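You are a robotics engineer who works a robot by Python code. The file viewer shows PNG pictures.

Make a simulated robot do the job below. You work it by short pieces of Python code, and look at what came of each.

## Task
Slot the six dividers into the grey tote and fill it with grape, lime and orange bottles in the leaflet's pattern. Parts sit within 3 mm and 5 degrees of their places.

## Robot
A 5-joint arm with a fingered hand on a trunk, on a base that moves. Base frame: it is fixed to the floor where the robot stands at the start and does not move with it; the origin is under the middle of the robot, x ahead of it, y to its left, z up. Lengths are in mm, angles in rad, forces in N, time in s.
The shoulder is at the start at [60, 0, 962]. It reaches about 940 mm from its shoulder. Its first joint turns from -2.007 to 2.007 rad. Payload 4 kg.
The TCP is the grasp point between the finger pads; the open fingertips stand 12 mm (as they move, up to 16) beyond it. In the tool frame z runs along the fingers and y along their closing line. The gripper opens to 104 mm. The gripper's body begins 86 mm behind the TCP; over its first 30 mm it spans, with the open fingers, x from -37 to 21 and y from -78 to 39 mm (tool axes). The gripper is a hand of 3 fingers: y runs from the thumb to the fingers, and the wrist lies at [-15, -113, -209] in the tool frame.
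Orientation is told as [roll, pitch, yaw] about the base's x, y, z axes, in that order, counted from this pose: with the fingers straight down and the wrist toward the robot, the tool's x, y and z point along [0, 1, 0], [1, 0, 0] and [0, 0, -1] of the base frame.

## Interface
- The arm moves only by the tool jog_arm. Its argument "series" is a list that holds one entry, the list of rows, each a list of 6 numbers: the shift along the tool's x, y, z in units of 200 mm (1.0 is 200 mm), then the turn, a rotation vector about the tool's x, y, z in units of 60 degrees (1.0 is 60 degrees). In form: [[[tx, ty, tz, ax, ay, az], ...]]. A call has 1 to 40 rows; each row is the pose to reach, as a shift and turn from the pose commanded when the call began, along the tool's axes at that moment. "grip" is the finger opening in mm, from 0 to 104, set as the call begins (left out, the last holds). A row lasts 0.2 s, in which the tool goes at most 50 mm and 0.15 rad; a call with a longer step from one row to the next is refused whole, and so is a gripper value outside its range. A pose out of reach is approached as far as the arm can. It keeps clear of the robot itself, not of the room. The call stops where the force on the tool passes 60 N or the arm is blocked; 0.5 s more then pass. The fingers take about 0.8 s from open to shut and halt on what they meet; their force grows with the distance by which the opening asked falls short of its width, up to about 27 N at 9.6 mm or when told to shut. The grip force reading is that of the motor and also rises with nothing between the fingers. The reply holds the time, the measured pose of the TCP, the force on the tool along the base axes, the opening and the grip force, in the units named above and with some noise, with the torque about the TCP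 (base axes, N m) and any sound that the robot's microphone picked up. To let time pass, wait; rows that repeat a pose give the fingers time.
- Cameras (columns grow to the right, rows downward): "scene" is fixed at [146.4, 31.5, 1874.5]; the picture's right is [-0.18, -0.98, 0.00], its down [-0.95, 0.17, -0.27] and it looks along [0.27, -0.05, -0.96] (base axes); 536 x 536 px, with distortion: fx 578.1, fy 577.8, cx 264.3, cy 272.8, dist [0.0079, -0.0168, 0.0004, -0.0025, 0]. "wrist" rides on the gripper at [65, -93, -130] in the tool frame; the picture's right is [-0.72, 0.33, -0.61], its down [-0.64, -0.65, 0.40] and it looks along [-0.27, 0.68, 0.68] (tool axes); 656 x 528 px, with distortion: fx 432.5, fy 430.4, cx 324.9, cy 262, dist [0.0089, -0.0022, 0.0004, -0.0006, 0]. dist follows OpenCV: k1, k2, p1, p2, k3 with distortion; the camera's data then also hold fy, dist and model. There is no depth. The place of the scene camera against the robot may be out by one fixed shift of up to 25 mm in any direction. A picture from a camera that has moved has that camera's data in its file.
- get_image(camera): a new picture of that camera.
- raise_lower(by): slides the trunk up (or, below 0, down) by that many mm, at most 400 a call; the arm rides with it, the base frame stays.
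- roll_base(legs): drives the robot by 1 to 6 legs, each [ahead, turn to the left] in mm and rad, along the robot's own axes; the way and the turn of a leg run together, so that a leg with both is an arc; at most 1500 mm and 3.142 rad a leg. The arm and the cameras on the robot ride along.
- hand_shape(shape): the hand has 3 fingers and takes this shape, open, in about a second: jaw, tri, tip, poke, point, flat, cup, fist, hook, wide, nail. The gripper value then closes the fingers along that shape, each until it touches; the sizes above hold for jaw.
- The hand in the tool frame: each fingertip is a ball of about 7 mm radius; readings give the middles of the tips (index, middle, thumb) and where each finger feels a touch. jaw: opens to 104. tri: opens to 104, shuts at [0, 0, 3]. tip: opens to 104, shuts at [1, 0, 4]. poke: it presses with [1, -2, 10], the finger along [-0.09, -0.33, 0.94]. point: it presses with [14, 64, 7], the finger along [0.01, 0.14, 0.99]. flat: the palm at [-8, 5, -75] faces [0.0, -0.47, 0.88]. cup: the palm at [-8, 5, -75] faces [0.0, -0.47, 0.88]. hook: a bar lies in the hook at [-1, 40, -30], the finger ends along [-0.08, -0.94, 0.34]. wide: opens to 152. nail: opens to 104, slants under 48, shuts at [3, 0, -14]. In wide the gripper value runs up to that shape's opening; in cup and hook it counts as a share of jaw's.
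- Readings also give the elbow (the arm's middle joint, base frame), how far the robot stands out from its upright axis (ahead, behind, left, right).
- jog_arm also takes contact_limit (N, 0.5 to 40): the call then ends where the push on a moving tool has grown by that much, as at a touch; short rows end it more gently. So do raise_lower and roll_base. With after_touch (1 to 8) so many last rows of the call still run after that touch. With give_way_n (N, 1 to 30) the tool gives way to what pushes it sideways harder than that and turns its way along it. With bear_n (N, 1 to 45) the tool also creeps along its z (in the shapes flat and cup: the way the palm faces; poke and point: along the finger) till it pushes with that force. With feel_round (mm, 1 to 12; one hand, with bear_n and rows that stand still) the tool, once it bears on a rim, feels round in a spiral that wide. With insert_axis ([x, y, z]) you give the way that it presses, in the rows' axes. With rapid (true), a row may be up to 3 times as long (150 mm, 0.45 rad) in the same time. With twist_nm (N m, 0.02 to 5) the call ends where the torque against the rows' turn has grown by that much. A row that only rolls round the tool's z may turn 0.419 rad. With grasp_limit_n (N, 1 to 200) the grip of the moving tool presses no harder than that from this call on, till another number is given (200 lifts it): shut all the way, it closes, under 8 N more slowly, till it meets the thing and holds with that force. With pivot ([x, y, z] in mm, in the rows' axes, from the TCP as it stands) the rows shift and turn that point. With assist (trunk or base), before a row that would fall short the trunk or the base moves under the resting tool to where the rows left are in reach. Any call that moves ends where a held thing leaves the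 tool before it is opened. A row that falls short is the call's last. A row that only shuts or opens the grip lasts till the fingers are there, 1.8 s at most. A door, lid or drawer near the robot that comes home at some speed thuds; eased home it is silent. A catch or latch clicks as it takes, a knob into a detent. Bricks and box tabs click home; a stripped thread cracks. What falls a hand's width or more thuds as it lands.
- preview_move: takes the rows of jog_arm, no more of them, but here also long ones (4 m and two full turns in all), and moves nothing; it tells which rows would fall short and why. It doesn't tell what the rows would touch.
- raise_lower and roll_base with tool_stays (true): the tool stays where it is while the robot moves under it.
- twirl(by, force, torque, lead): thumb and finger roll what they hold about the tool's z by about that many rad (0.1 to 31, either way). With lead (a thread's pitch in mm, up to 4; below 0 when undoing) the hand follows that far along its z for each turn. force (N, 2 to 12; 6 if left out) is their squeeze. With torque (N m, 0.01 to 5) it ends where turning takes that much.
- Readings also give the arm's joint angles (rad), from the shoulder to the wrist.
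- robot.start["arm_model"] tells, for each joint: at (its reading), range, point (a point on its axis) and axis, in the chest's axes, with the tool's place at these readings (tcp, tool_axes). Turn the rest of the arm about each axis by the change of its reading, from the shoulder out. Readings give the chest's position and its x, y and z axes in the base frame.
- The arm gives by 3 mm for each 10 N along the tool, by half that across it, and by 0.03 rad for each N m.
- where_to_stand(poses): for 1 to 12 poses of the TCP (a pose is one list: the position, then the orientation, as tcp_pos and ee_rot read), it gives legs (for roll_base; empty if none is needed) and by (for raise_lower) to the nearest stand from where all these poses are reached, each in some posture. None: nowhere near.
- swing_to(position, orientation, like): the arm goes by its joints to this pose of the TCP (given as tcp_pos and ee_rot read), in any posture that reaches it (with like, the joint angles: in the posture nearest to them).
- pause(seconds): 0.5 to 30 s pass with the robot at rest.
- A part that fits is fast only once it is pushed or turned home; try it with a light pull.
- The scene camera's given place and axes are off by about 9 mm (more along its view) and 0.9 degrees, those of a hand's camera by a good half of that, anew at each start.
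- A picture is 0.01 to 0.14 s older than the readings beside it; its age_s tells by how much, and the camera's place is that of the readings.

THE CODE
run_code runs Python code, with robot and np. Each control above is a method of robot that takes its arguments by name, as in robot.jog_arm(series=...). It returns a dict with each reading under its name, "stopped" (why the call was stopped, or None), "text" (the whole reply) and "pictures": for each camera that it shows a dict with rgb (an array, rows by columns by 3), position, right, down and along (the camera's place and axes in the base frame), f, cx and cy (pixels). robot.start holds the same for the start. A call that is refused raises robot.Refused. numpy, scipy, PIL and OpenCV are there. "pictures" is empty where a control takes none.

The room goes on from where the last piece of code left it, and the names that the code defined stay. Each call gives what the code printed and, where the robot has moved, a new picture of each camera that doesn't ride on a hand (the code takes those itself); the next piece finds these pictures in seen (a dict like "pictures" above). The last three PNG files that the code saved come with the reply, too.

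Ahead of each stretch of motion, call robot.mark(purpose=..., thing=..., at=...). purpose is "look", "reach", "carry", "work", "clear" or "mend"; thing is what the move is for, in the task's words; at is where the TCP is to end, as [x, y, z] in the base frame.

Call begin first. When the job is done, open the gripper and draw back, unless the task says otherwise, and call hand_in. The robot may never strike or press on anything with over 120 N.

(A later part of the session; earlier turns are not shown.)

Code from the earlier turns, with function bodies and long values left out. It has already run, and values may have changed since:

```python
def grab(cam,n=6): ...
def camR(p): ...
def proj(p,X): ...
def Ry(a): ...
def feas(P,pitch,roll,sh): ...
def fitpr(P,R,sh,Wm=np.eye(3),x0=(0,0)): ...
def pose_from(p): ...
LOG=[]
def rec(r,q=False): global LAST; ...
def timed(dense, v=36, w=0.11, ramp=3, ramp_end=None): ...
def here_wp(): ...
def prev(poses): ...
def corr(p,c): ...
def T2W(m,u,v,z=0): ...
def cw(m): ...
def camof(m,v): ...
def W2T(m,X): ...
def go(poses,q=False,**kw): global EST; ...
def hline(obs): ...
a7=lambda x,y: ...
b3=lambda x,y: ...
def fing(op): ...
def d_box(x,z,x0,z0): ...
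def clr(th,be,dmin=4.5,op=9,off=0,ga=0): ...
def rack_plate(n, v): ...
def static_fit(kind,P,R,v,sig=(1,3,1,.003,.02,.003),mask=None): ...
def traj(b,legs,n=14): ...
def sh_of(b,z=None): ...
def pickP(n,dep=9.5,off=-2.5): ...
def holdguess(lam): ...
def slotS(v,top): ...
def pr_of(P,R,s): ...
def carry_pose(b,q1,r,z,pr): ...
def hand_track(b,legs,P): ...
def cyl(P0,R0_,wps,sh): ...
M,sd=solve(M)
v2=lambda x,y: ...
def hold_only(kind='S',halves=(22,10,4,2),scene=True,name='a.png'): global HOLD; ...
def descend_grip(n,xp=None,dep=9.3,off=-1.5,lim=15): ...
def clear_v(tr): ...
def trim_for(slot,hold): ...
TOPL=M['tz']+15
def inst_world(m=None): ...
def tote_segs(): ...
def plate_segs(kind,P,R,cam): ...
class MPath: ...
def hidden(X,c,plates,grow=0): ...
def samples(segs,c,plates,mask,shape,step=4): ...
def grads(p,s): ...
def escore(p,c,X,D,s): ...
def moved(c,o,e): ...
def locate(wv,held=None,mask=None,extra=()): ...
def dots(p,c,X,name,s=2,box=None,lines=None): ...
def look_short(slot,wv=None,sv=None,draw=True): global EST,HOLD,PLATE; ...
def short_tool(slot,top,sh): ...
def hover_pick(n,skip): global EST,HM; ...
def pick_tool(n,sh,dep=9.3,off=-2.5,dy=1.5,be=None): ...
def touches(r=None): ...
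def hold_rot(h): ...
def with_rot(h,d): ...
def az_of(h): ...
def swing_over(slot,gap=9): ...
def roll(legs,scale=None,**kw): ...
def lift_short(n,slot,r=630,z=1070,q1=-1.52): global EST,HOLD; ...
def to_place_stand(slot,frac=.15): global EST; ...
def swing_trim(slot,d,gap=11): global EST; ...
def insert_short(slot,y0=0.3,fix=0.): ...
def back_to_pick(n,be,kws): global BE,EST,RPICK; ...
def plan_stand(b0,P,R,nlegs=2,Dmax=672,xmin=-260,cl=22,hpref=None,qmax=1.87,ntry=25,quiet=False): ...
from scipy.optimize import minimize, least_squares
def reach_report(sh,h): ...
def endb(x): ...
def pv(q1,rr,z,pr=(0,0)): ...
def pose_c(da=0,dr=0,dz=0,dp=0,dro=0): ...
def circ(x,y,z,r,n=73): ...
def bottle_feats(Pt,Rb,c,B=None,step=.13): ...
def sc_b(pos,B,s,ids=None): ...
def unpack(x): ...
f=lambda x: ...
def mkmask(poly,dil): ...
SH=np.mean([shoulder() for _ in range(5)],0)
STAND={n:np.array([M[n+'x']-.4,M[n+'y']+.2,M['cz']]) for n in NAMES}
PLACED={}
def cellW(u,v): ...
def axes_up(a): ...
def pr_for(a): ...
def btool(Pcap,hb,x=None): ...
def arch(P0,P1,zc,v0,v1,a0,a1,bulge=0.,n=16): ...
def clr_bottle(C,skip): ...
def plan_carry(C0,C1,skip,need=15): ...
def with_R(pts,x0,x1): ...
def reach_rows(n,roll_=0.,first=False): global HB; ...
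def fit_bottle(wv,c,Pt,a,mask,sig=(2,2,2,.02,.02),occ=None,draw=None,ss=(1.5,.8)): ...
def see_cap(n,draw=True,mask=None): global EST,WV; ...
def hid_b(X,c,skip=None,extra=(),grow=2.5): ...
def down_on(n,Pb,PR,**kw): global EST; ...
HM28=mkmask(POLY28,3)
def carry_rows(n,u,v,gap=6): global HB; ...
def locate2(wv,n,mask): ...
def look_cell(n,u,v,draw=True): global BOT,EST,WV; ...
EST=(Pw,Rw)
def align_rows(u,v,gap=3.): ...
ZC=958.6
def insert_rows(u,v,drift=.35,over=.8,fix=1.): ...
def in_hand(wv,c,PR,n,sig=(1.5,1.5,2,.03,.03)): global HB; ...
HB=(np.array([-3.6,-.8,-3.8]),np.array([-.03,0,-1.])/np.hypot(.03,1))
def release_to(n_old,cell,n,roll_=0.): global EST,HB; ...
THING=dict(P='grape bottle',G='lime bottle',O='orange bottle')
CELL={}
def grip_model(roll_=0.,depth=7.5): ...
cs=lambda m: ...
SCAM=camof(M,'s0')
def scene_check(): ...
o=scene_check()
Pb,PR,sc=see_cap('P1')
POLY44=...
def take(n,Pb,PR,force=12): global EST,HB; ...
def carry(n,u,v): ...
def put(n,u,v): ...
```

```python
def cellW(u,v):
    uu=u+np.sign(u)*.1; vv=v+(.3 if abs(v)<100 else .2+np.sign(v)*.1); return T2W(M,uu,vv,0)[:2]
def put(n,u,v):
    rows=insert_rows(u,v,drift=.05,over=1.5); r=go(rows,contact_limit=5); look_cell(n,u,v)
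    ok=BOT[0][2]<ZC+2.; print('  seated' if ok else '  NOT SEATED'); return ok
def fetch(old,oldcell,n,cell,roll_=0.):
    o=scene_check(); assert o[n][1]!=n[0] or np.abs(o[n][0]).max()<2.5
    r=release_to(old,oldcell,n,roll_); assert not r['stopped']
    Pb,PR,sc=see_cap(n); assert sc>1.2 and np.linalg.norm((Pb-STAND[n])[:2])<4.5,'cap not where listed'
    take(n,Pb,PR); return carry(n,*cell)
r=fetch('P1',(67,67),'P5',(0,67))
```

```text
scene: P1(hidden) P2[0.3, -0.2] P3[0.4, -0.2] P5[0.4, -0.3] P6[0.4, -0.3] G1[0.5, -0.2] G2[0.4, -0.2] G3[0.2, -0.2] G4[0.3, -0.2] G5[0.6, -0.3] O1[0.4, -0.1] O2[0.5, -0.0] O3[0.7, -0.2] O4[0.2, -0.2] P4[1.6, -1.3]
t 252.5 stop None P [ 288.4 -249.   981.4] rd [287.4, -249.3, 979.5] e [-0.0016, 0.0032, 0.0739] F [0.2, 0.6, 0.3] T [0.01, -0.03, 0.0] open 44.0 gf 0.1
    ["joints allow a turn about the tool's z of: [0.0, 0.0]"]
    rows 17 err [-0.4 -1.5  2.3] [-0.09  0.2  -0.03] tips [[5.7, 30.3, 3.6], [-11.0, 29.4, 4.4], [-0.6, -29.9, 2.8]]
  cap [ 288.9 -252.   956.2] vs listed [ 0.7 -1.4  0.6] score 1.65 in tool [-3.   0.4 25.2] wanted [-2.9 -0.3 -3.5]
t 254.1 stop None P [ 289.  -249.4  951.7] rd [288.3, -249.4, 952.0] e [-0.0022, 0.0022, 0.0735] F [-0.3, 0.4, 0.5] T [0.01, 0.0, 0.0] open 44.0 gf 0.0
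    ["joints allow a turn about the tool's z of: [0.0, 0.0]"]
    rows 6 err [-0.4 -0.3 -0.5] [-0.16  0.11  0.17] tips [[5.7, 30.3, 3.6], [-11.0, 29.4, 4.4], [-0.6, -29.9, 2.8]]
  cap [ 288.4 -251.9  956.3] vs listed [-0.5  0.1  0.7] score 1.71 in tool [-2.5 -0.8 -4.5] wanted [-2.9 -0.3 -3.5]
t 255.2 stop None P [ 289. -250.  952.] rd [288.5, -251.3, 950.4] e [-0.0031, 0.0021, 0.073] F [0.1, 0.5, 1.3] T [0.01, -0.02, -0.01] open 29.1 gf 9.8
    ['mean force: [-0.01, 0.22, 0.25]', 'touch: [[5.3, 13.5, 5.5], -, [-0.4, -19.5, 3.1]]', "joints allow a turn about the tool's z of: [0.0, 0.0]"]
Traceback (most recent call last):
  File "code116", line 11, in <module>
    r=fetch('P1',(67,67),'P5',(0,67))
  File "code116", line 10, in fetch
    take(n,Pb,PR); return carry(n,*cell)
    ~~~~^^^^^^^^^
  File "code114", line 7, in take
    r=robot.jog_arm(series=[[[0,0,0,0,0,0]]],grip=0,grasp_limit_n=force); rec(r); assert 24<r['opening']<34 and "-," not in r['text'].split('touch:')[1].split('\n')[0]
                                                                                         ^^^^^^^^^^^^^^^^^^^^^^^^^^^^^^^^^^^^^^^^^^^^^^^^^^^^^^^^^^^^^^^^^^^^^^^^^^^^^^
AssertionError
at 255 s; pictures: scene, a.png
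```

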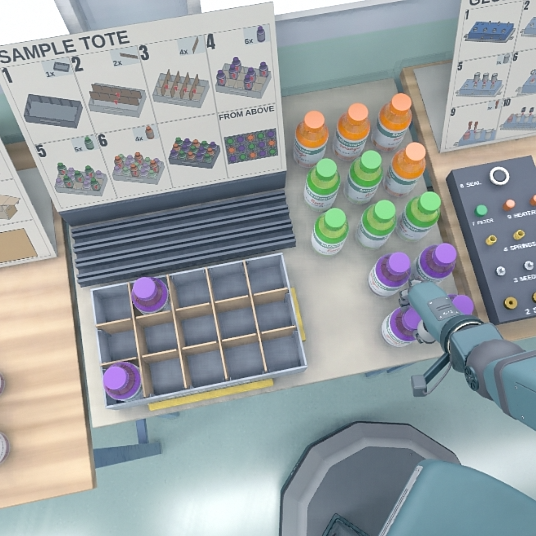

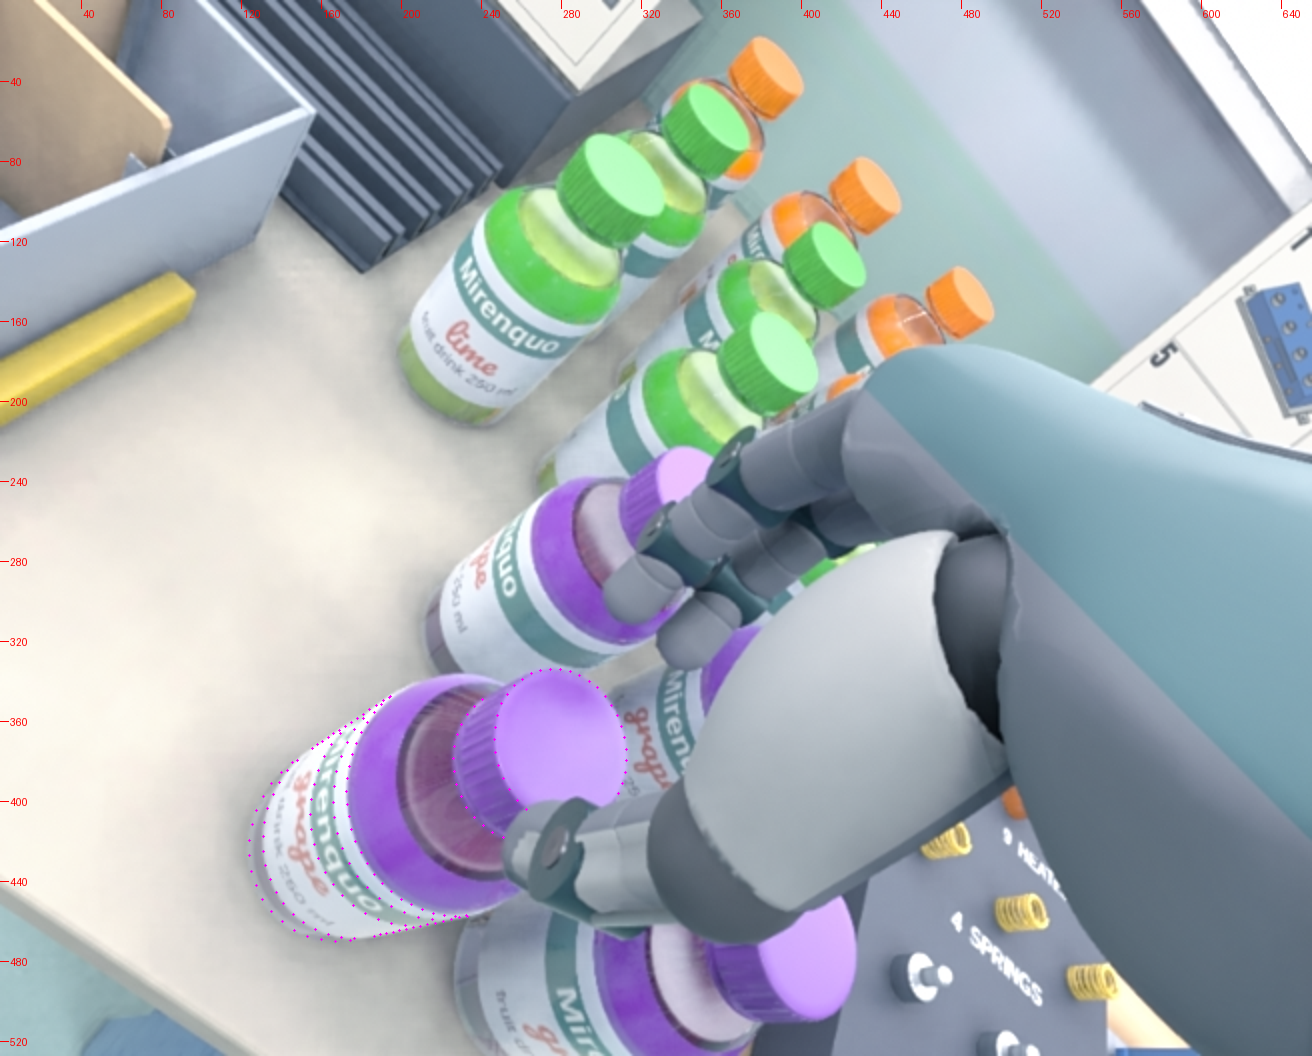

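```python
print(LOG[-1][0]['fingertips'])
wv=grab('wrist',5); c=corr(wv,cw(M)); EST=pose_from(wv); Pf,af,X,sc=in_hand(wv,c,EST,'P5'); dots(wv,c,X,'a.png',s=4,box=(130,220,420,480))
```

```text
[[6.0, 19.0, 4.6], [-10.7, 21.0, 4.4], [0.2, -25.0, 3.4]]
  held [-2.59 -2.21 -4.61] axis in tool deg [-0.47 -0.76] world tilt [-0.62 -0.34] score 1.73 cap z 956.6
at 255 s; pictures: a.png
```

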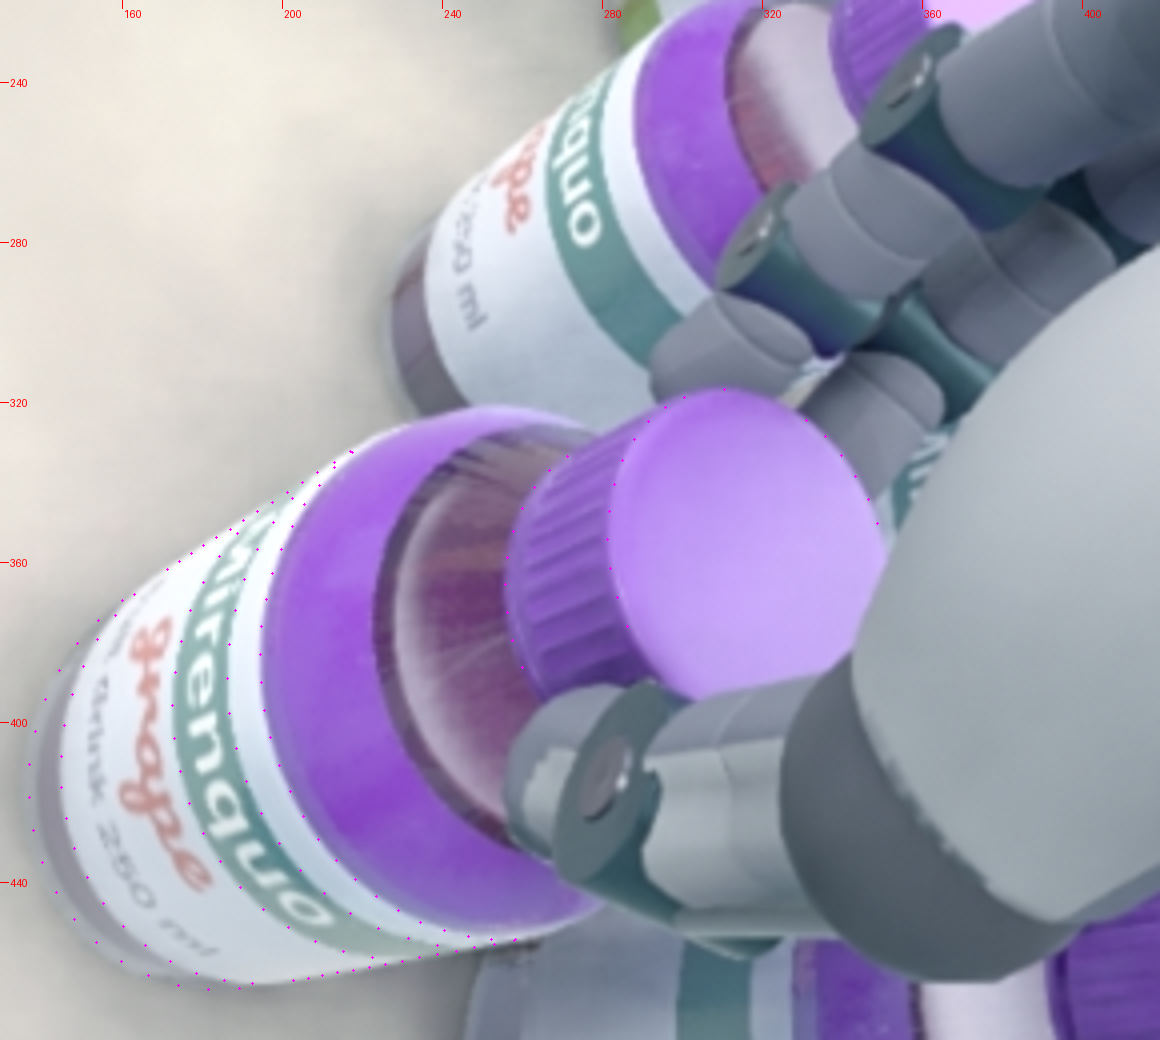

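```python
r=robot.jog_arm(series=[[[0,0,0,0,0,0]]],grip=0,grasp_limit_n=15); rec(r); print(r['fingertips'])
wv=grab('wrist',5); c=corr(wv,cw(M)); EST=pose_from(wv); Pf,af,X,sc=in_hand(wv,c,EST,'P5')
assert "-," not in r['text'].split('touch:')[1].split('\n')[0]
r=carry('P5',0,67)
```

```text
t 255.8 stop None P [ 289.3 -249.7  950.8] rd [287.7, -249.9, 949.7] e [-0.0025, 0.0018, 0.0746] F [0.0, -0.2, 0.1] T [-0.02, -0.02, 0.0] open 29.2 gf 11.0
    ['mean force: [0.34, 0.35, 0.34]', 'touch: [[5.1, 14.3, 3.8], [-10.6, 15.5, 3.6], [-0.1, -18.8, 3.4]]', "joints allow a turn about the tool's z of: [0.0, 0.0]"]
[[6.0, 20.2, 4.4], [-11.9, 19.3, 4.6], [0.7, -24.3, 2.9]]
  held [-2.43 -1.82 -5.83] axis in tool deg [-0.36 -1.  ] world tilt [-0.88 -0.28] score 1.72 cap z 956.6
  arch [1064.   15.    3.  120.   60.   30.] len 481 min gap 6.0
t 260.0 stop None P [ 355.6  170.3 1044.6] rd [355.0, 167.9, 1043.6] e [-0.0053, 0.0117, 0.7735] F [-0.3, 0.0, -2.8] T [-0.01, 0.02, 0.0] open 28.2 gf 14.8
    ['touch: [[4.9, 15.0, 3.9], [-9.1, 15.2, 4.4], [-0.6, -19.4, 2.5]]', "joints allow a turn about the tool's z of: [0.0, 0.0]"]
    rows 19 err [ 2.3 -0.3  0.2] [ 0.23 -0.14 -0.05] tips [[6.0, 18.4, 4.3], [-11.1, 20.3, 3.3], [-0.2, -23.9, 2.7]]
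  locate [-1.   -0.48 -0.56 -0.11 -1.45  0.03] n 464 score 1.32 -> 1.64
  held [-2.67 -1.52 -5.22] axis in tool deg [-1.25 -0.77] world tilt [ 0.51 -0.74] score 1.9 cap z 1049.3
  bottom off [0.8 2.2] over dividers 5.5 cap off [1.99 0.46]
at 260 s; pictures: scene, a.png
```

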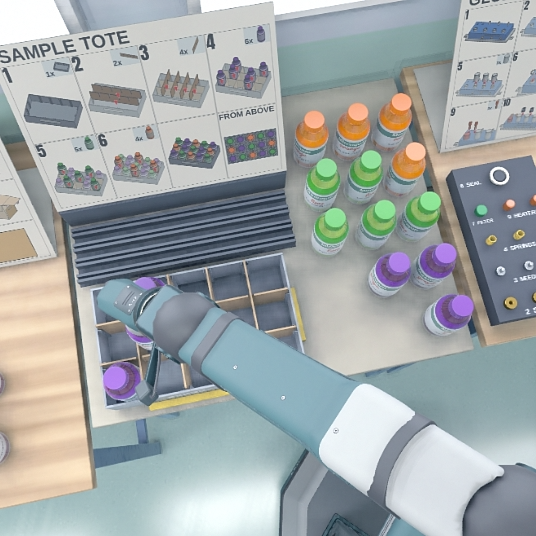

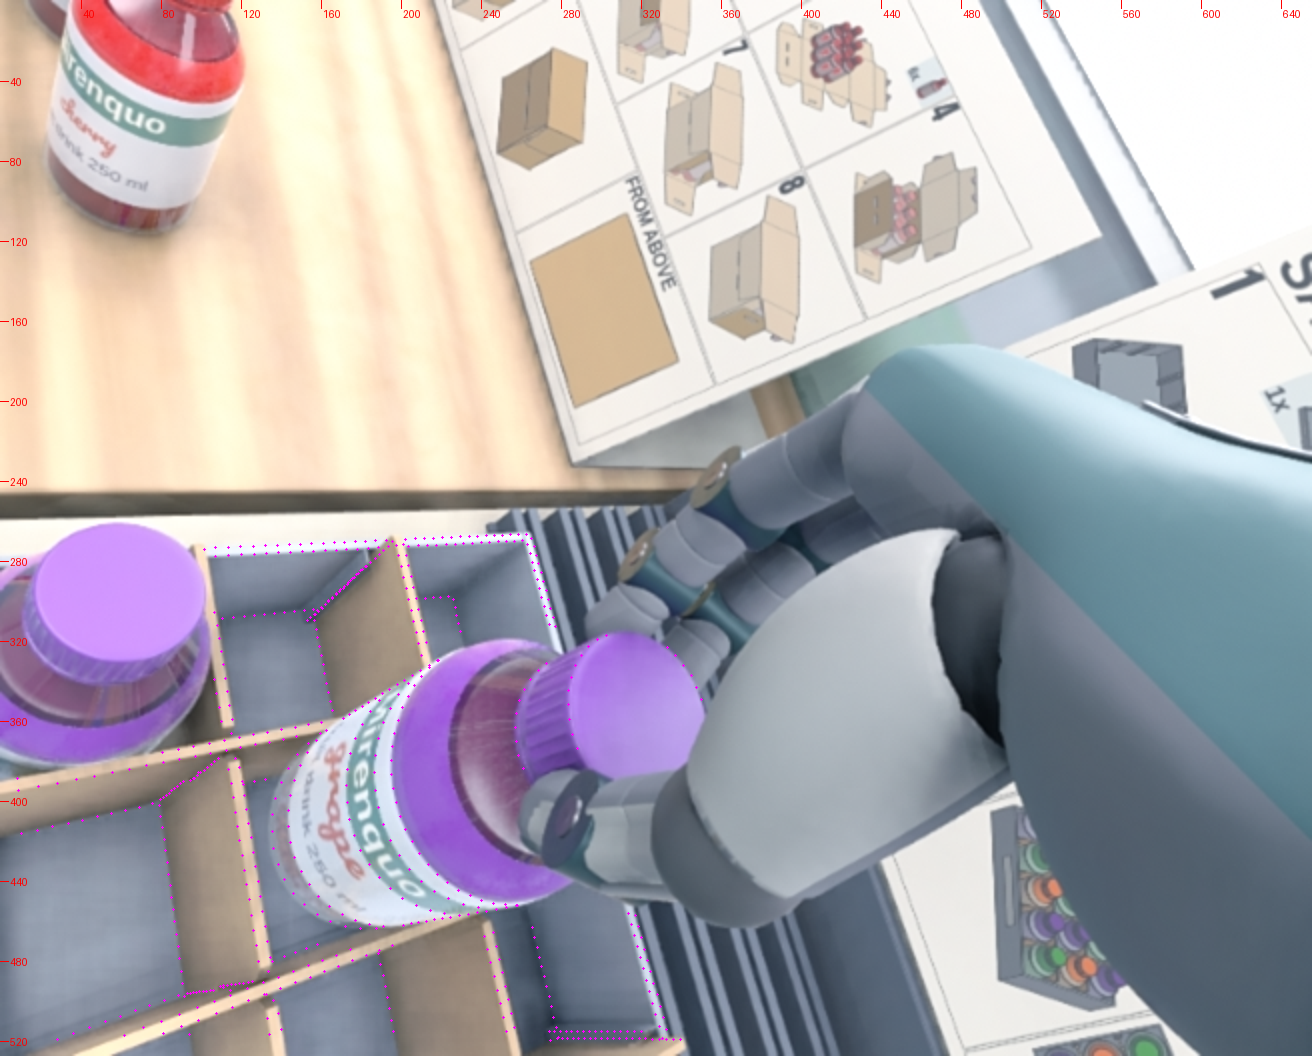

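```python
HB_H=135.5
ok=put('P5',0,67)
```

```text
t 265.2 stop stopped in row 21: the force on the tool changed by as much as was asked; the commanded pose now lies on the row's line, as far along as the tool got P [353.6 169.3 955.8] rd [352.9, 168.5, 956.3] e [-0.0211, 0.0186, 0.7941] F [0.3, 0.8, -0.9] T [0.01, 0.02, -0.01] open 26.9 gf 15.1
    ['touch: [[4.0, 15.6, 3.7], [-9.7, 14.4, 4.2], [-0.3, -17.7, 2.4]]', "joints allow a turn about the tool's z of: [0.0, 0.0]", "stopped in row 21: the force on the tool changed by as much as was asked; the commanded pose now lies on the row's line, as far along as the tool got"]
    rows 21 err [ 0.6 -0.4  2.8] [-0.09  0.23 -0.18] tips [[6.3, 20.2, 4.3], [-11.8, 19.8, 4.0], [1.6, -22.6, 3.5]]
  locate [-0.11  0.43 -0.88  0.01 -2.37  0.42] n 415 score 1.63 -> 1.8
  held [-2.69 -1.28 -5.31] axis in tool deg [-0.5  -0.29] world tilt [-0.1   1.05] score 1.72 cap z 960.3
  bottom off [ 1.28 -1.89] over dividers -84.9 cap off [1.05 0.59]
  seated
at 265 s; pictures: scene, a.png
```

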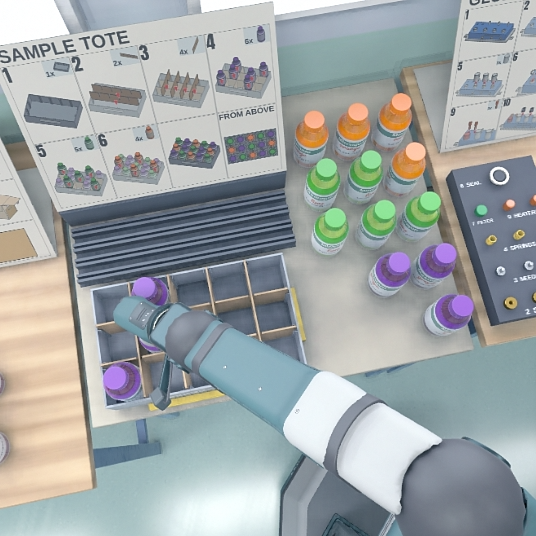

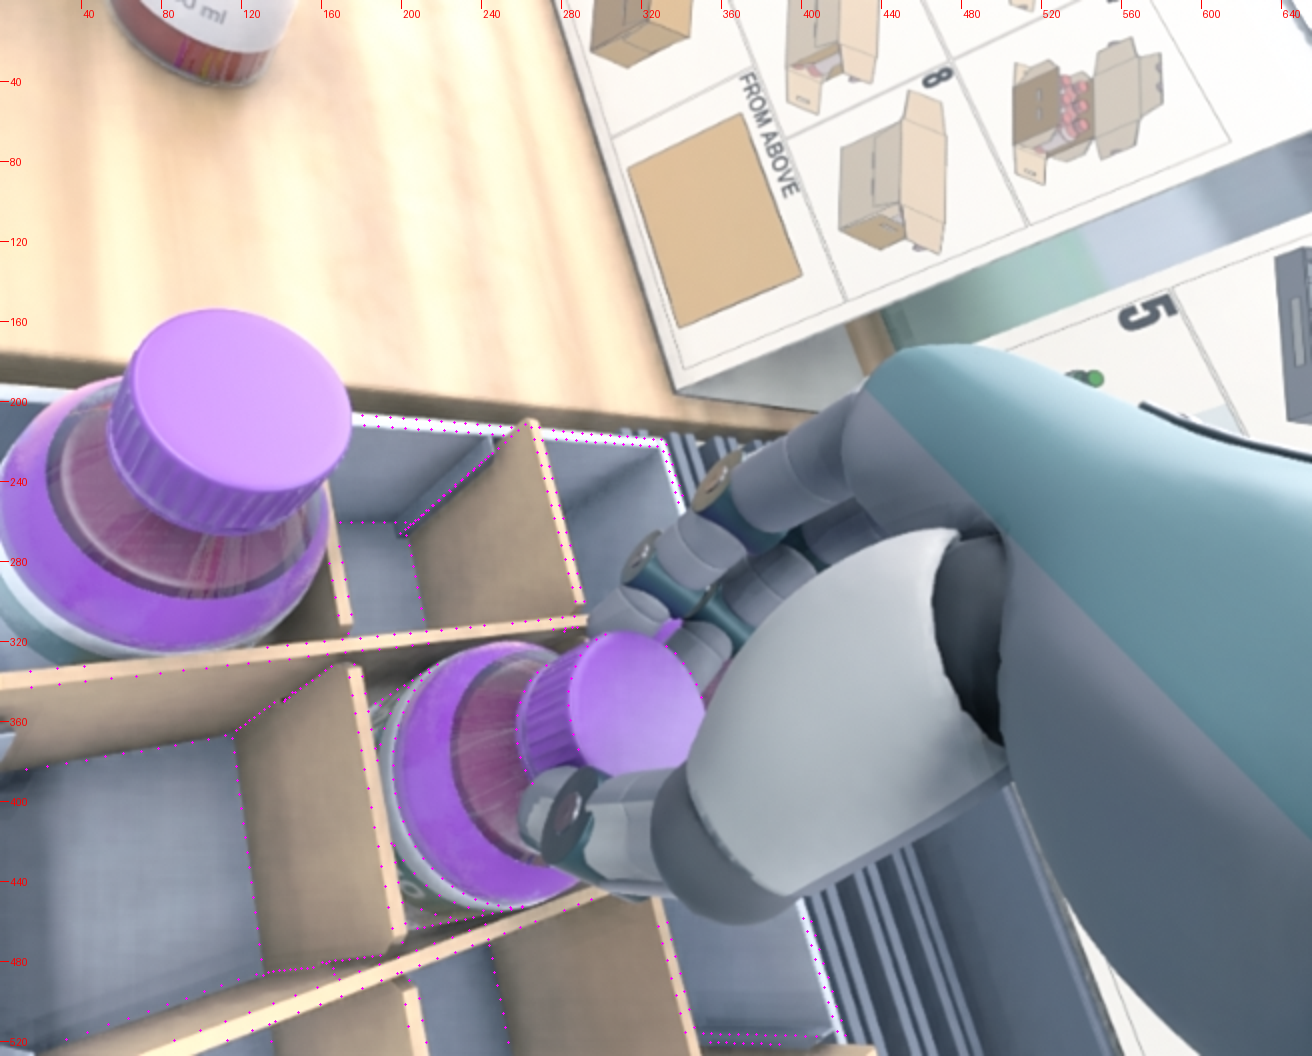

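```python
def three(r): 
    t=[l for l in r['text'].split('\n') if l.startswith('touch:')]; return bool(t) and '-,' not in t[0] and '-]' not in t[0]
def take(n,Pb,PR,force=14):
    global EST,HB
    r=down_on(n,Pb,PR); assert not r['stopped'],r['stopped']
    Pb,PR,sc=see_cap(n,draw=False); e=PR[1].T@(Pb-PR[0])-HB[0]; assert sc>1.2 and np.abs(e[:2]).max()<2.6 and abs(e[2])<2.6,(sc,e)
    r=robot.jog_arm(series=[[[0,0,0,0,0,0]]],grip=0,grasp_limit_n=force); rec(r)
    if not three(r): r=robot.jog_arm(series=[[[0,0,0,0,0,0]]],grip=0); rec(r)
    assert 24<r['opening']<34 and three(r)
    wv=grab('wrist',5); c=corr(wv,cw(M)); EST=pose_from(wv); in_hand(wv,c,EST,n)
r=fetch('P5',(0,67),'P2',(0,-67))
```

```text
scene: P2[0.2, -0.4] P3[0.4, -0.2] P5(hidden) P6[0.4, -0.3] G1[0.5, -0.3] G2[0.4, -0.2] G3[0.2, -0.3] G4[0.3, -0.2] G5[0.5, -0.3] O1[0.4, -0.1] O2[0.5, -0.0] O3[0.8, -0.1] O4[0.2, -0.2] P4[1.6, -1.2] P1[2.2, 0.9]
t 269.5 stop None P [ 380.9 -247.4  980.3] rd [380.3, -247.8, 979.9] e [-0.0005, 0.0028, 0.0599] F [0.3, -0.8, -0.6] T [0.01, -0.03, -0.02] open 43.6 gf 0.0
    ["joints allow a turn about the tool's z of: [0.0, 0.0]"]
    rows 16 err [-2.9  0.   2. ] [ 0.03  0.17 -0.02] tips [[6.3, 28.8, 3.7], [-10.9, 29.0, 4.4], [0.6, -29.7, 2.4]]
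  cap [ 383.9 -250.7  955.7] vs listed [ 0.5 -0.2  0.1] score 1.68 in tool [-3.5  2.8 24.5] wanted [-2.9 -0.3 -3.5]
t 271.2 stop None P [ 384.9 -249.3  952.5] rd [384.4, -250.4, 951.4] e [-0.0017, -0.0029, 0.0617] F [0.1, -0.4, -0.3] T [-0.01, 0.0, -0.01] open 43.6 gf 0.2
    ["joints allow a turn about the tool's z of: [0.0, 0.0]"]
    rows 6 err [ 0.7 -2.1 -0.2] [-0.1  -0.15  0.11] tips [[6.3, 28.8, 3.7], [-10.9, 29.0, 4.4], [0.6, -29.7, 2.4]]
  cap [ 383.4 -251.6  956.3] vs listed [-0.4 -0.9  0.7] score 1.71 in tool [-2.1 -1.6 -3.8] wanted [-2.9 -0.3 -3.5]
t 272.3 stop None P [ 385.2 -249.3  952.7] rd [384.8, -250.4, 951.7] e [-0.0018, -0.0036, 0.0617] F [0.8, 0.2, 0.2] T [0.01, 0.01, 0.0] open 29.2 gf 9.4
    ['mean force: [0.13, 0.19, 0.27]', 'touch: [[5.0, 13.0, 4.3], [-8.6, 13.2, 3.3], [-1.3, -21.0, 2.6]]', "joints allow a turn about the tool's z of: [0.0, 0.0]"]
  held [-2.32 -3.5  -3.36] axis in tool deg [-0.26 -0.5 ] world tilt [-0.7 -0.2] score 1.74 cap z 956.0
  arch [1065.   15.    3.  120.   60.    0.] len 340 min gap 6.0
t 275.7 stop None P [ 356.4   37.5 1046.6] rd [356.3, 36.2, 1045.2] e [-0.0026, 0.0116, 0.5971] F [-0.7, -0.4, -3.2] T [0.02, 0.0, 0.0] open 25.3 gf 13.7
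    ['touch: [[3.4, 13.2, 3.6], [-9.1, 13.4, 3.2], [-1.8, -20.6, 2.7]]', "joints allow a turn about the tool's z of: [0.0, 0.0]"]
    rows 15 err [ 1.3  0.5 -1.9] [-0.04  0.18 -0.12] tips [[6.3, 16.4, 3.7], [-10.9, 17.5, 4.5], [0.7, -25.5, 2.9]]
  locate [ 0.02  1.1  -0.71 -1.48  0.1  -0.68] n 820 score 1.57 -> 1.7
  held [-2.72 -3.11 -3.21] axis in tool deg [-0.5   0.06] world tilt [0.8 0.2] score 1.93 cap z 1049.2
  bottom off [-0.01  1.73] over dividers 3.9 cap off [1.89 2.2 ]
at 276 s; pictures: scene, a.png
```

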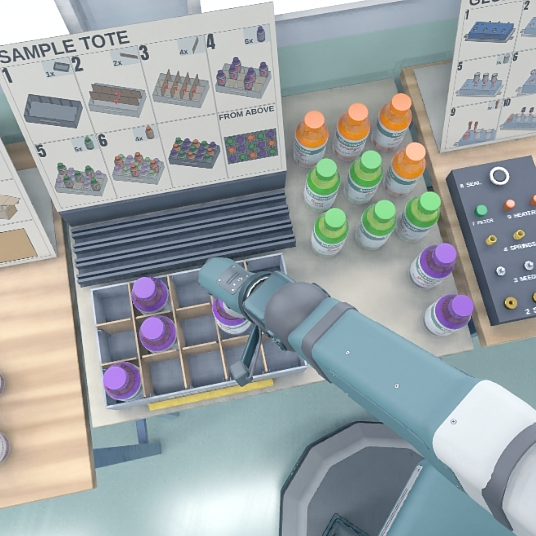

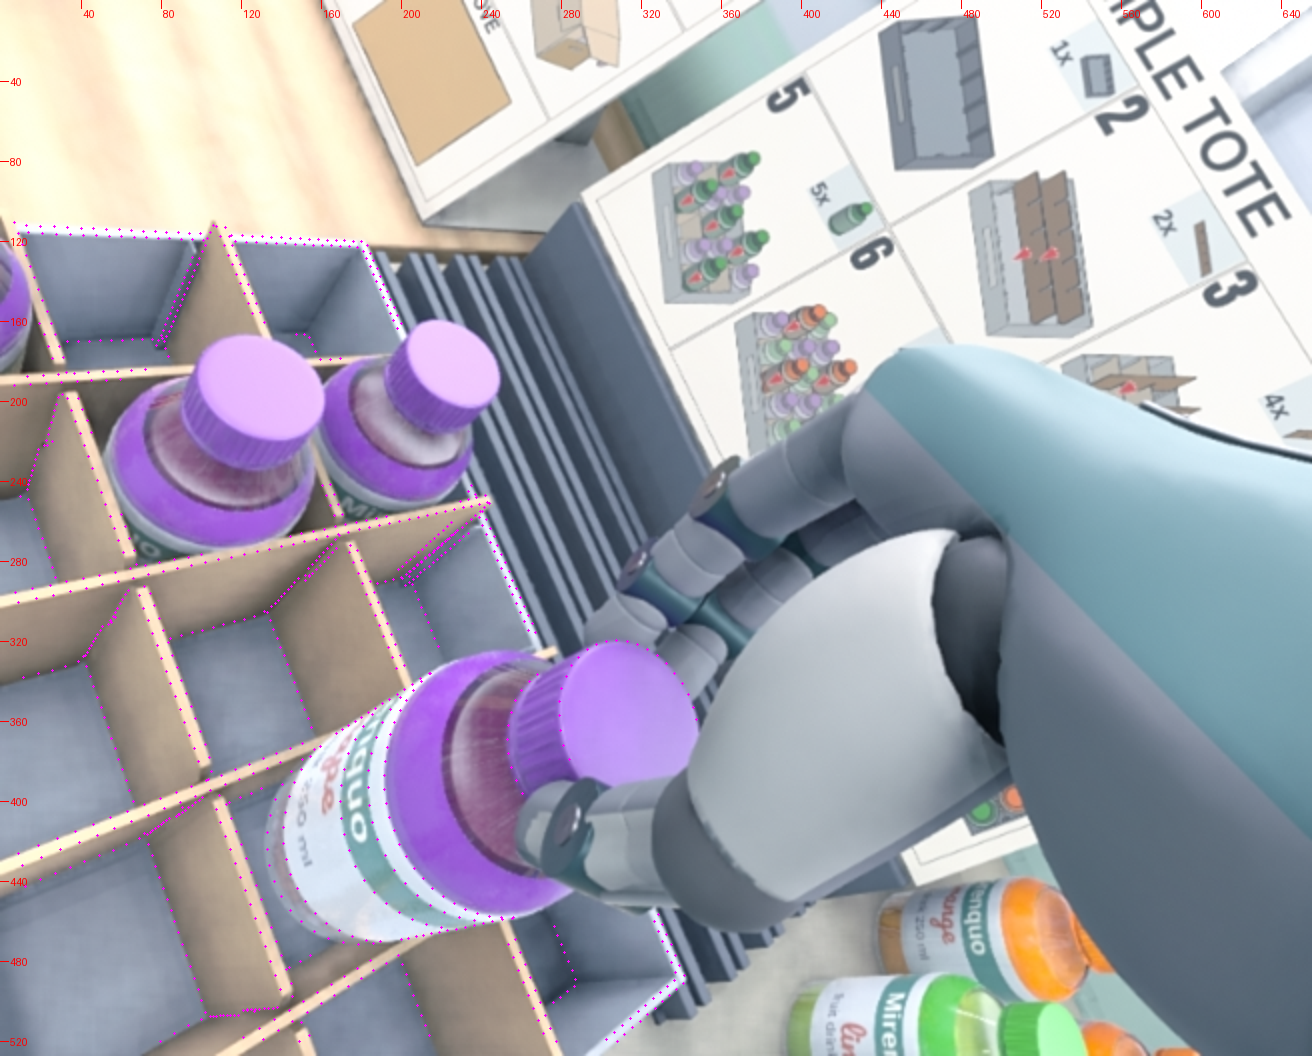

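```python
def meas_placed(views,names,zfix=None):
    out={}; pl=inst_world()
    for n in names:
        p0=PLACED[n]; sets=[]
        for pic,cam,mask,extra in views:
            if mask is None:
                X=circ(*p0,17.67,41)[:-1]; t=np.linspace(0,2*np.pi,41)[:-1]; D=np.c_[-np.sin(t),np.cos(t),0*t]; q=proj(cam,p0)[0].round().astype(int); col=pic['rgb'][q[1]-3:q[1]+4,q[0]-3:q[0]+4].mean((0,1))
                kk='P' if col[2]>col[1]+50 else 'G' if col[1]>col[0]+40 and col[1]>col[2]+30 else 'O' if col[0]>col[2]+70 else '?'
                if kk!=n[0]: continue
            else:
                X,D,I=bottle_feats(p0,np.eye(3),cam); cc=(X-cam['position'])@camR(cam); q=proj(cam,X); k=(cc[:,2]>20)&(np.hypot(cc[:,0],cc[:,1])<1.1*cc[:,2])&(q[:,0]>5)&(q[:,0]<650)&(q[:,1]>5)&(q[:,1]<522); qi=np.clip(q.astype(int),0,[655,527]); k&=mask[qi[:,1],qi[:,0]]==0
                k&=~(hid_b(X,cam,skip=n,extra=extra)|hidden(X,cam,pl,grow=2.))&(I<=2); X,D=X[k],D[k]
                if len(X)<20: continue
            sets.append((pic,cam,X,D))
        if not sets: continue
        f=lambda e,s:-sum(escore(pic,cam,X+[e[0],e[1],e[2]],D,s).sum() for pic,cam,X,D in sets)+.05*(e[0]**2+e[1]**2)+(2 if len(sets)==1 else .3)*e[2]**2
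        e=np.zeros(3)
        for s in(2,1.2,.8): e=minimize(f,e,args=(s,),method='BFGS',options=dict(eps=.02,maxiter=30)).x
        off=W2T(M,p0+e)[:2]-CELL[n]; out[n]=off; print(' ',n,CELL[n],'off nominal',off.round(2),'=',np.linalg.norm(off).round(2),'cap z',(p0[2]+e[2]).round(1),'views',[len(s_[2]) for s_ in sets])
    return out
wv=grab('wrist',6); cW,_,_=locate2(wv,'P2',HM28); sv=grab('scene',6); Pw,Rw=pose_from(wv); ex=[Pw+Rw@HB[0]]
print('wrist'); meas_placed([(wv,cW,HM28,ex)],list(PLACED)); print('scene'); meas_placed([(sv,SCAM,None,None)],list(PLACED)); print('both'); meas_placed([(wv,cW,HM28,ex),(sv,SCAM,None,None)],list(PLACED));
```

```text
locate [ 0.01  1.1  -0.7  -1.41  0.08 -0.62] n 820 score 1.57 -> 1.7
wrist
  P1 (67, 67) off nominal [1.59 2.22] = 2.73 cap z 960.2 views [78]
  P5 (0, 67) off nominal [ 0.47 -1.24] = 1.33 cap z 960.2 views [84]
scene
  P4 (-67, 134) off nominal [ 1.4 -0.2] = 1.42 cap z 960.0 views [40]
  P1 (67, 67) off nominal [1.69 1.93] = 2.56 cap z 960.0 views [40]
  P5 (0, 67) off nominal [ 0.12 -1.81] = 1.81 cap z 960.0 views [40]
both
  P4 (-67, 134) off nominal [ 1.4 -0.2] = 1.42 cap z 960.0 views [40]
  P1 (67, 67) off nominal [1.24 2.01] = 2.36 cap z 960.7 views [78, 40]
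  P5 (0, 67) off nominal [ 0.16 -1.6 ] = 1.61 cap z 960.9 views [84, 40]
at 276 s; pictures: none, as the robot has not moved
```

```python
RAD=-.9
def insert_rows(u,v,drift=0.,over=1.2,fix=1.):
    hb=(HB[0],Ry(np.radians(drift))@HB[1]); cw_=cellW(u,v); er=(cw_-SH[:2])/np.linalg.norm(cw_-SH[:2])
    x0=fitpr(*EST,SH,x0=here_wp()[1:])[0]; x1=x0+(pr_for(hb[1])-x0)*fix
    zc=(EST[0]+EST[1]@HB[0])[2]; z1=min(zc-1,max(TOPL+HB_H+1.5,zc-9))
    def pose(z,lever,k):
        R=feas(np.r_[cw_,z],*x1,SH)[0]; a=R@hb[1]; return btool(np.r_[cw_+a[:2]*lever+er*RAD*k,z],hb,x1)[:2]
    P1,R1=pose(z1,HB_H,.3); n=max(1,int(np.ceil(max(np.linalg.norm(P1-EST[0])/4.8,np.linalg.norm(x1-x0)/.03))))
    rows=[(EST[0]+(P1-EST[0])*t,feas(EST[0]+(P1-EST[0])*t,*(x0+(x1-x0)*t),SH)[0]) for t in np.arange(1,n+1)/n]
    zs=np.r_[z1-2.5,np.linspace(z1-6.5,ZC-over+2.5,int(np.ceil((z1-6.5-ZC+over-2.5)/4.95))+1),ZC-over]
    return rows+[pose(z,HB_H-(z1-z)*.2,min(1,.3+(z1-z)/40)) for z in zs]
def put(n,u,v):
    rows=insert_rows(u,v); r=go(rows,contact_limit=5); look_cell(n,u,v)
    ok=BOT[0][2]<ZC+2.; print('  seated' if ok else '  NOT SEATED'); return ok
ZC=960.3; look_cell('P2',0,-67,draw=False); ok=put('P2',0,-67)
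```

```text
locate [-0.01  1.1  -0.7  -1.38 -0.03 -0.6 ] n 820 score 1.56 -> 1.69
  held [-2.78 -3.   -3.07] axis in tool deg [-0.54  0.12] world tilt [0.87 0.2 ] score 1.92 cap z 1049.0
  bottom off [-0.07  1.73] over dividers 3.8 cap off [1.98 2.2 ]
t 280.0 stop None P [355.2  34.8 956.9] rd [354.2, 33.2, 957.7] e [-0.008, -0.0067, 0.6056] F [-0.5, 0.6, 0.1] T [-0.02, 0.02, -0.04] open 25.2 gf 13.7
    ['touch: [[3.9, 13.3, 3.4], [-9.6, 13.1, 3.7], [-1.3, -20.7, 3.3]]', "joints allow a turn about the tool's z of: [0.0, 0.0]"]
    rows 20 err [ 1.  -1.9  1.3] [ 0.21 -0.15 -0.05] tips [[6.3, 16.4, 3.7], [-10.9, 17.5, 4.5], [0.7, -25.5, 2.9]]
  locate [-1.26  0.8   0.07 -3.05 -1.72 -1.93] n 751 score 1.22 -> 1.7
  held [-2.95 -3.15 -3.41] axis in tool deg [-0.77  0.53] world tilt [0.2 0. ] score 1.67 cap z 960.4
  bottom off [-1.03 -1.1 ] over dividers -84.9 cap off [-0.57 -1.09]
  seated
at 280 s; pictures: scene, a.png
```

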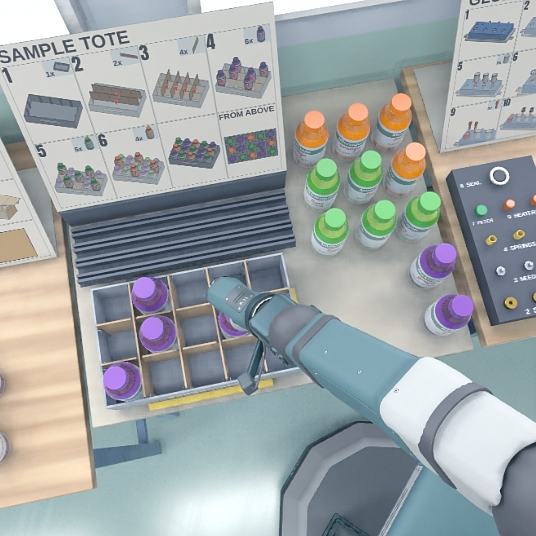

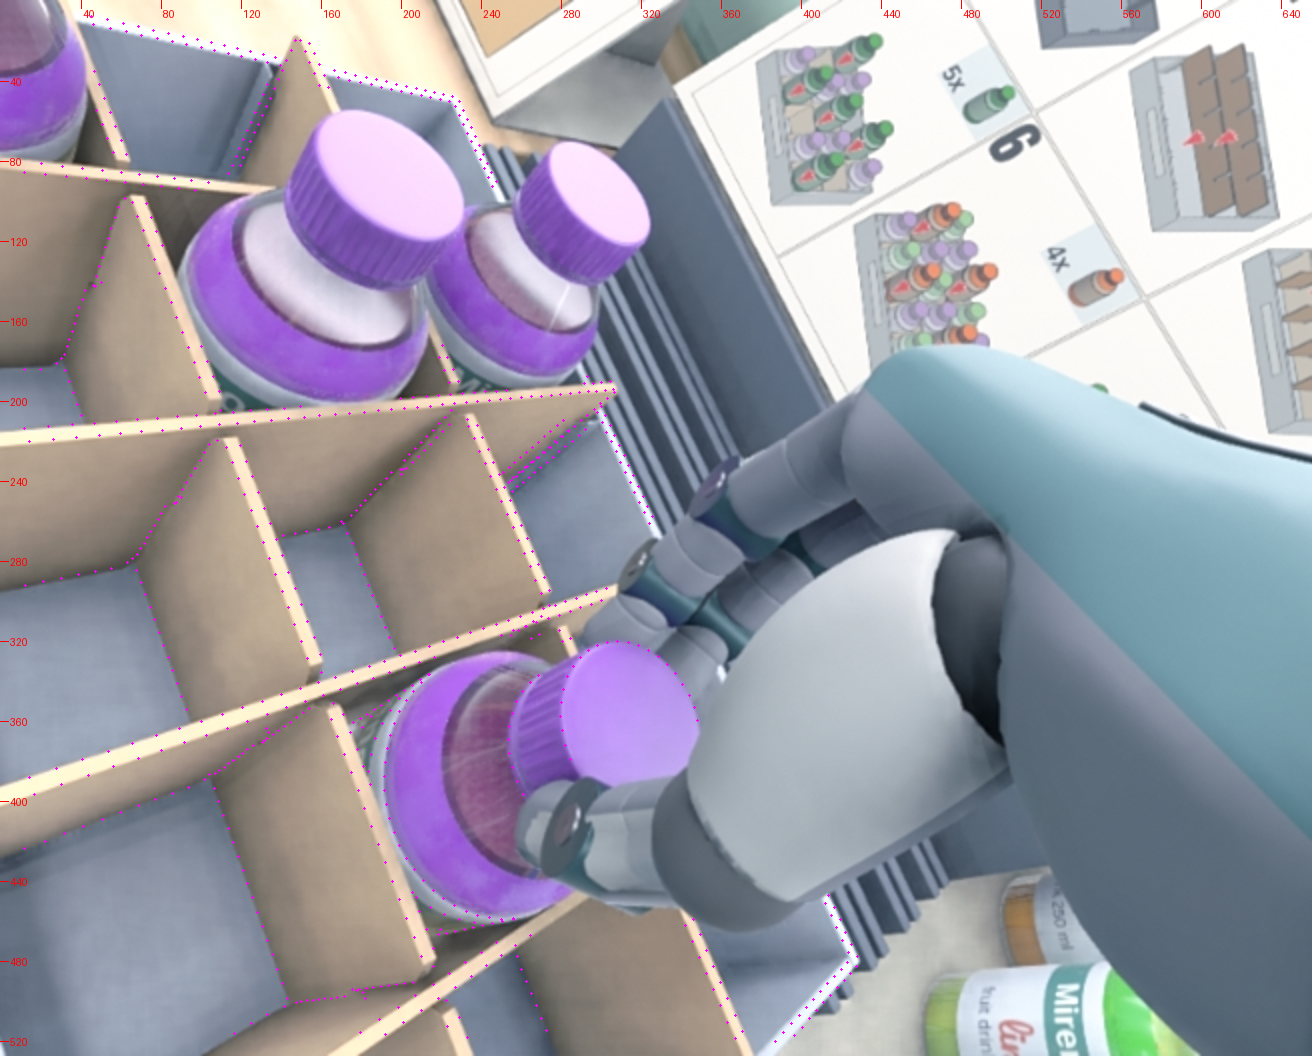

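```python
RAD=-.45
def release_to(n_old,cell,n,roll_=0.):
    global HB,EST
    PLACED[n_old]=np.r_[cellW(*cell),ZC]; STAND.pop(n_old,None); CELL[n_old]=cell
    side=EST[1]@[0,(HB[0][1]+.4)*.7,0]      # keep the cap midway between the opening fingers
    HB=grip_model(roll_); P1,R1,x1=btool(STAND[n],HB); x0=fitpr(*EST,SH,x0=here_wp()[1:])[0]
    pts=arch(EST[0]+side,P1+[0,0,26],EST[0][2]+44,19,2,45,60)
    rows=[EST]+timed(with_R(pts,x0,x1),v=40,w=.11,ramp=3,ramp_end=4)
    t=prev(rows); assert 'short' not in t,t
    robot.mark(purpose="reach",thing=THING[n[0]],at=[float(v) for v in P1])
    return go(rows,grip=45)
r=fetch('P2',(0,-67),'P6',(-67,-67))
```

```text
scene: P2(hidden) P3[0.4, -0.2] P6[0.4, -0.3] G1[0.5, -0.3] G2[0.4, -0.2] G3[0.2, -0.3] G4[0.4, -0.2] G5[0.6, -0.3] O1[0.4, -0.0] O2[0.5, -0.0] O3[0.7, -0.2] O4[0.2, -0.2] P4[1.6, -1.3] P1[1.5, 1.5] P5[-0.1, -1.8]
t 284.1 stop None P [ 290.4 -331.9  977.1] rd [291.7, -331.6, 977.4] e [-0.0066, 0.0047, -0.1258] F [0.0, -0.3, 0.1] T [-0.02, -0.02, -0.01] open 44.9 gf 0.0
    ["joints allow a turn about the tool's z of: [0.0, 0.0]"]
    rows 15 err [-1.8 -2.4 -0.9] [-0.25  0.23  0.25] tips [[6.0, 29.9, 3.7], [-11.1, 30.1, 3.7], [0.3, -31.9, 2.8]]
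  cap [ 290.6 -334.5  955. ] vs listed [-1.5 -2.2 -0.6] score 1.68 in tool [-2.3  0.7 22.1] wanted [-2.9 -0.3 -3.5]
t 285.7 stop None P [ 292.4 -331.9  953.3] rd [292.3, -332.4, 951.1] e [0.0005, 0.0029, -0.135] F [0.2, 1.0, -0.1] T [0.0, -0.02, 0.02] open 44.9 gf 0.0
    ["joints allow a turn about the tool's z of: [0.0, 0.0]"]
    rows 6 err [ 1.  -0.5  0.4] [0.15 0.12 0.02] tips [[6.0, 29.9, 3.7], [-11.1, 30.1, 3.7], [0.3, -31.9, 2.8]]
  cap [ 292.4 -334.3  956.5] vs listed [1.8 0.1 0.9] score 1.68 in tool [-2.4  0.3 -3.2] wanted [-2.9 -0.3 -3.5]
t 286.8 stop None P [ 292.4 -331.9  953.1] rd [292.3, -332.4, 950.9] e [0.0004, 0.003, -0.135] F [0.3, 1.1, 0.2] T [-0.03, 0.01, 0.0] open 27.6 gf 10.8
    ['mean force: [0.48, 0.18, 0.08]', 'touch: [[3.7, 14.8, 4.7], [-9.3, 16.2, 4.2], [-1.1, -18.1, 2.9]]', "joints allow a turn about the tool's z of: [0.0, 0.0]"]
  held [-2.48 -0.57 -3.59] axis in tool deg [-0.05 -0.51] world tilt [-0.35 -0.03] score 1.67 cap z 956.7
  arch [1065.   15.    3.  120.   60.   30.] len 426 min gap 6.0
t 290.6 stop None P [ 289.7   37.5 1049.4] rd [287.0, 35.2, 1047.8] e [0.0029, 0.0036, 0.6603] F [-0.2, 0.6, -2.6] T [0.0, 0.01, -0.02] open 25.9 gf 14.1
    ['touch: [[4.1, 15.1, 3.9], [-9.0, 16.2, 3.5], [-1.3, -18.5, 2.8]]', "joints allow a turn about the tool's z of: [0.0, 0.0]"]
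    rows 17 err [3.  1.7 1. ] [ 0.37 -0.11 -0.4 ] tips [[5.7, 18.8, 4.5], [-11.2, 20.5, 4.0], [0.3, -23.2, 3.3]]
  locate [-1.55 -0.04 -1.11 -3.48 -0.4  -1.57] n 944 score 1.14 -> 1.68
  held [-2.82 -0.48 -3.47] axis in tool deg [0.39 0.18] world tilt [0.14 0.61] score 1.9 cap z 1051.7
  bottom off [2.71 1.1 ] over dividers 6.5 cap off [3.04 2.55]
at 291 s; pictures: scene, a.png
```

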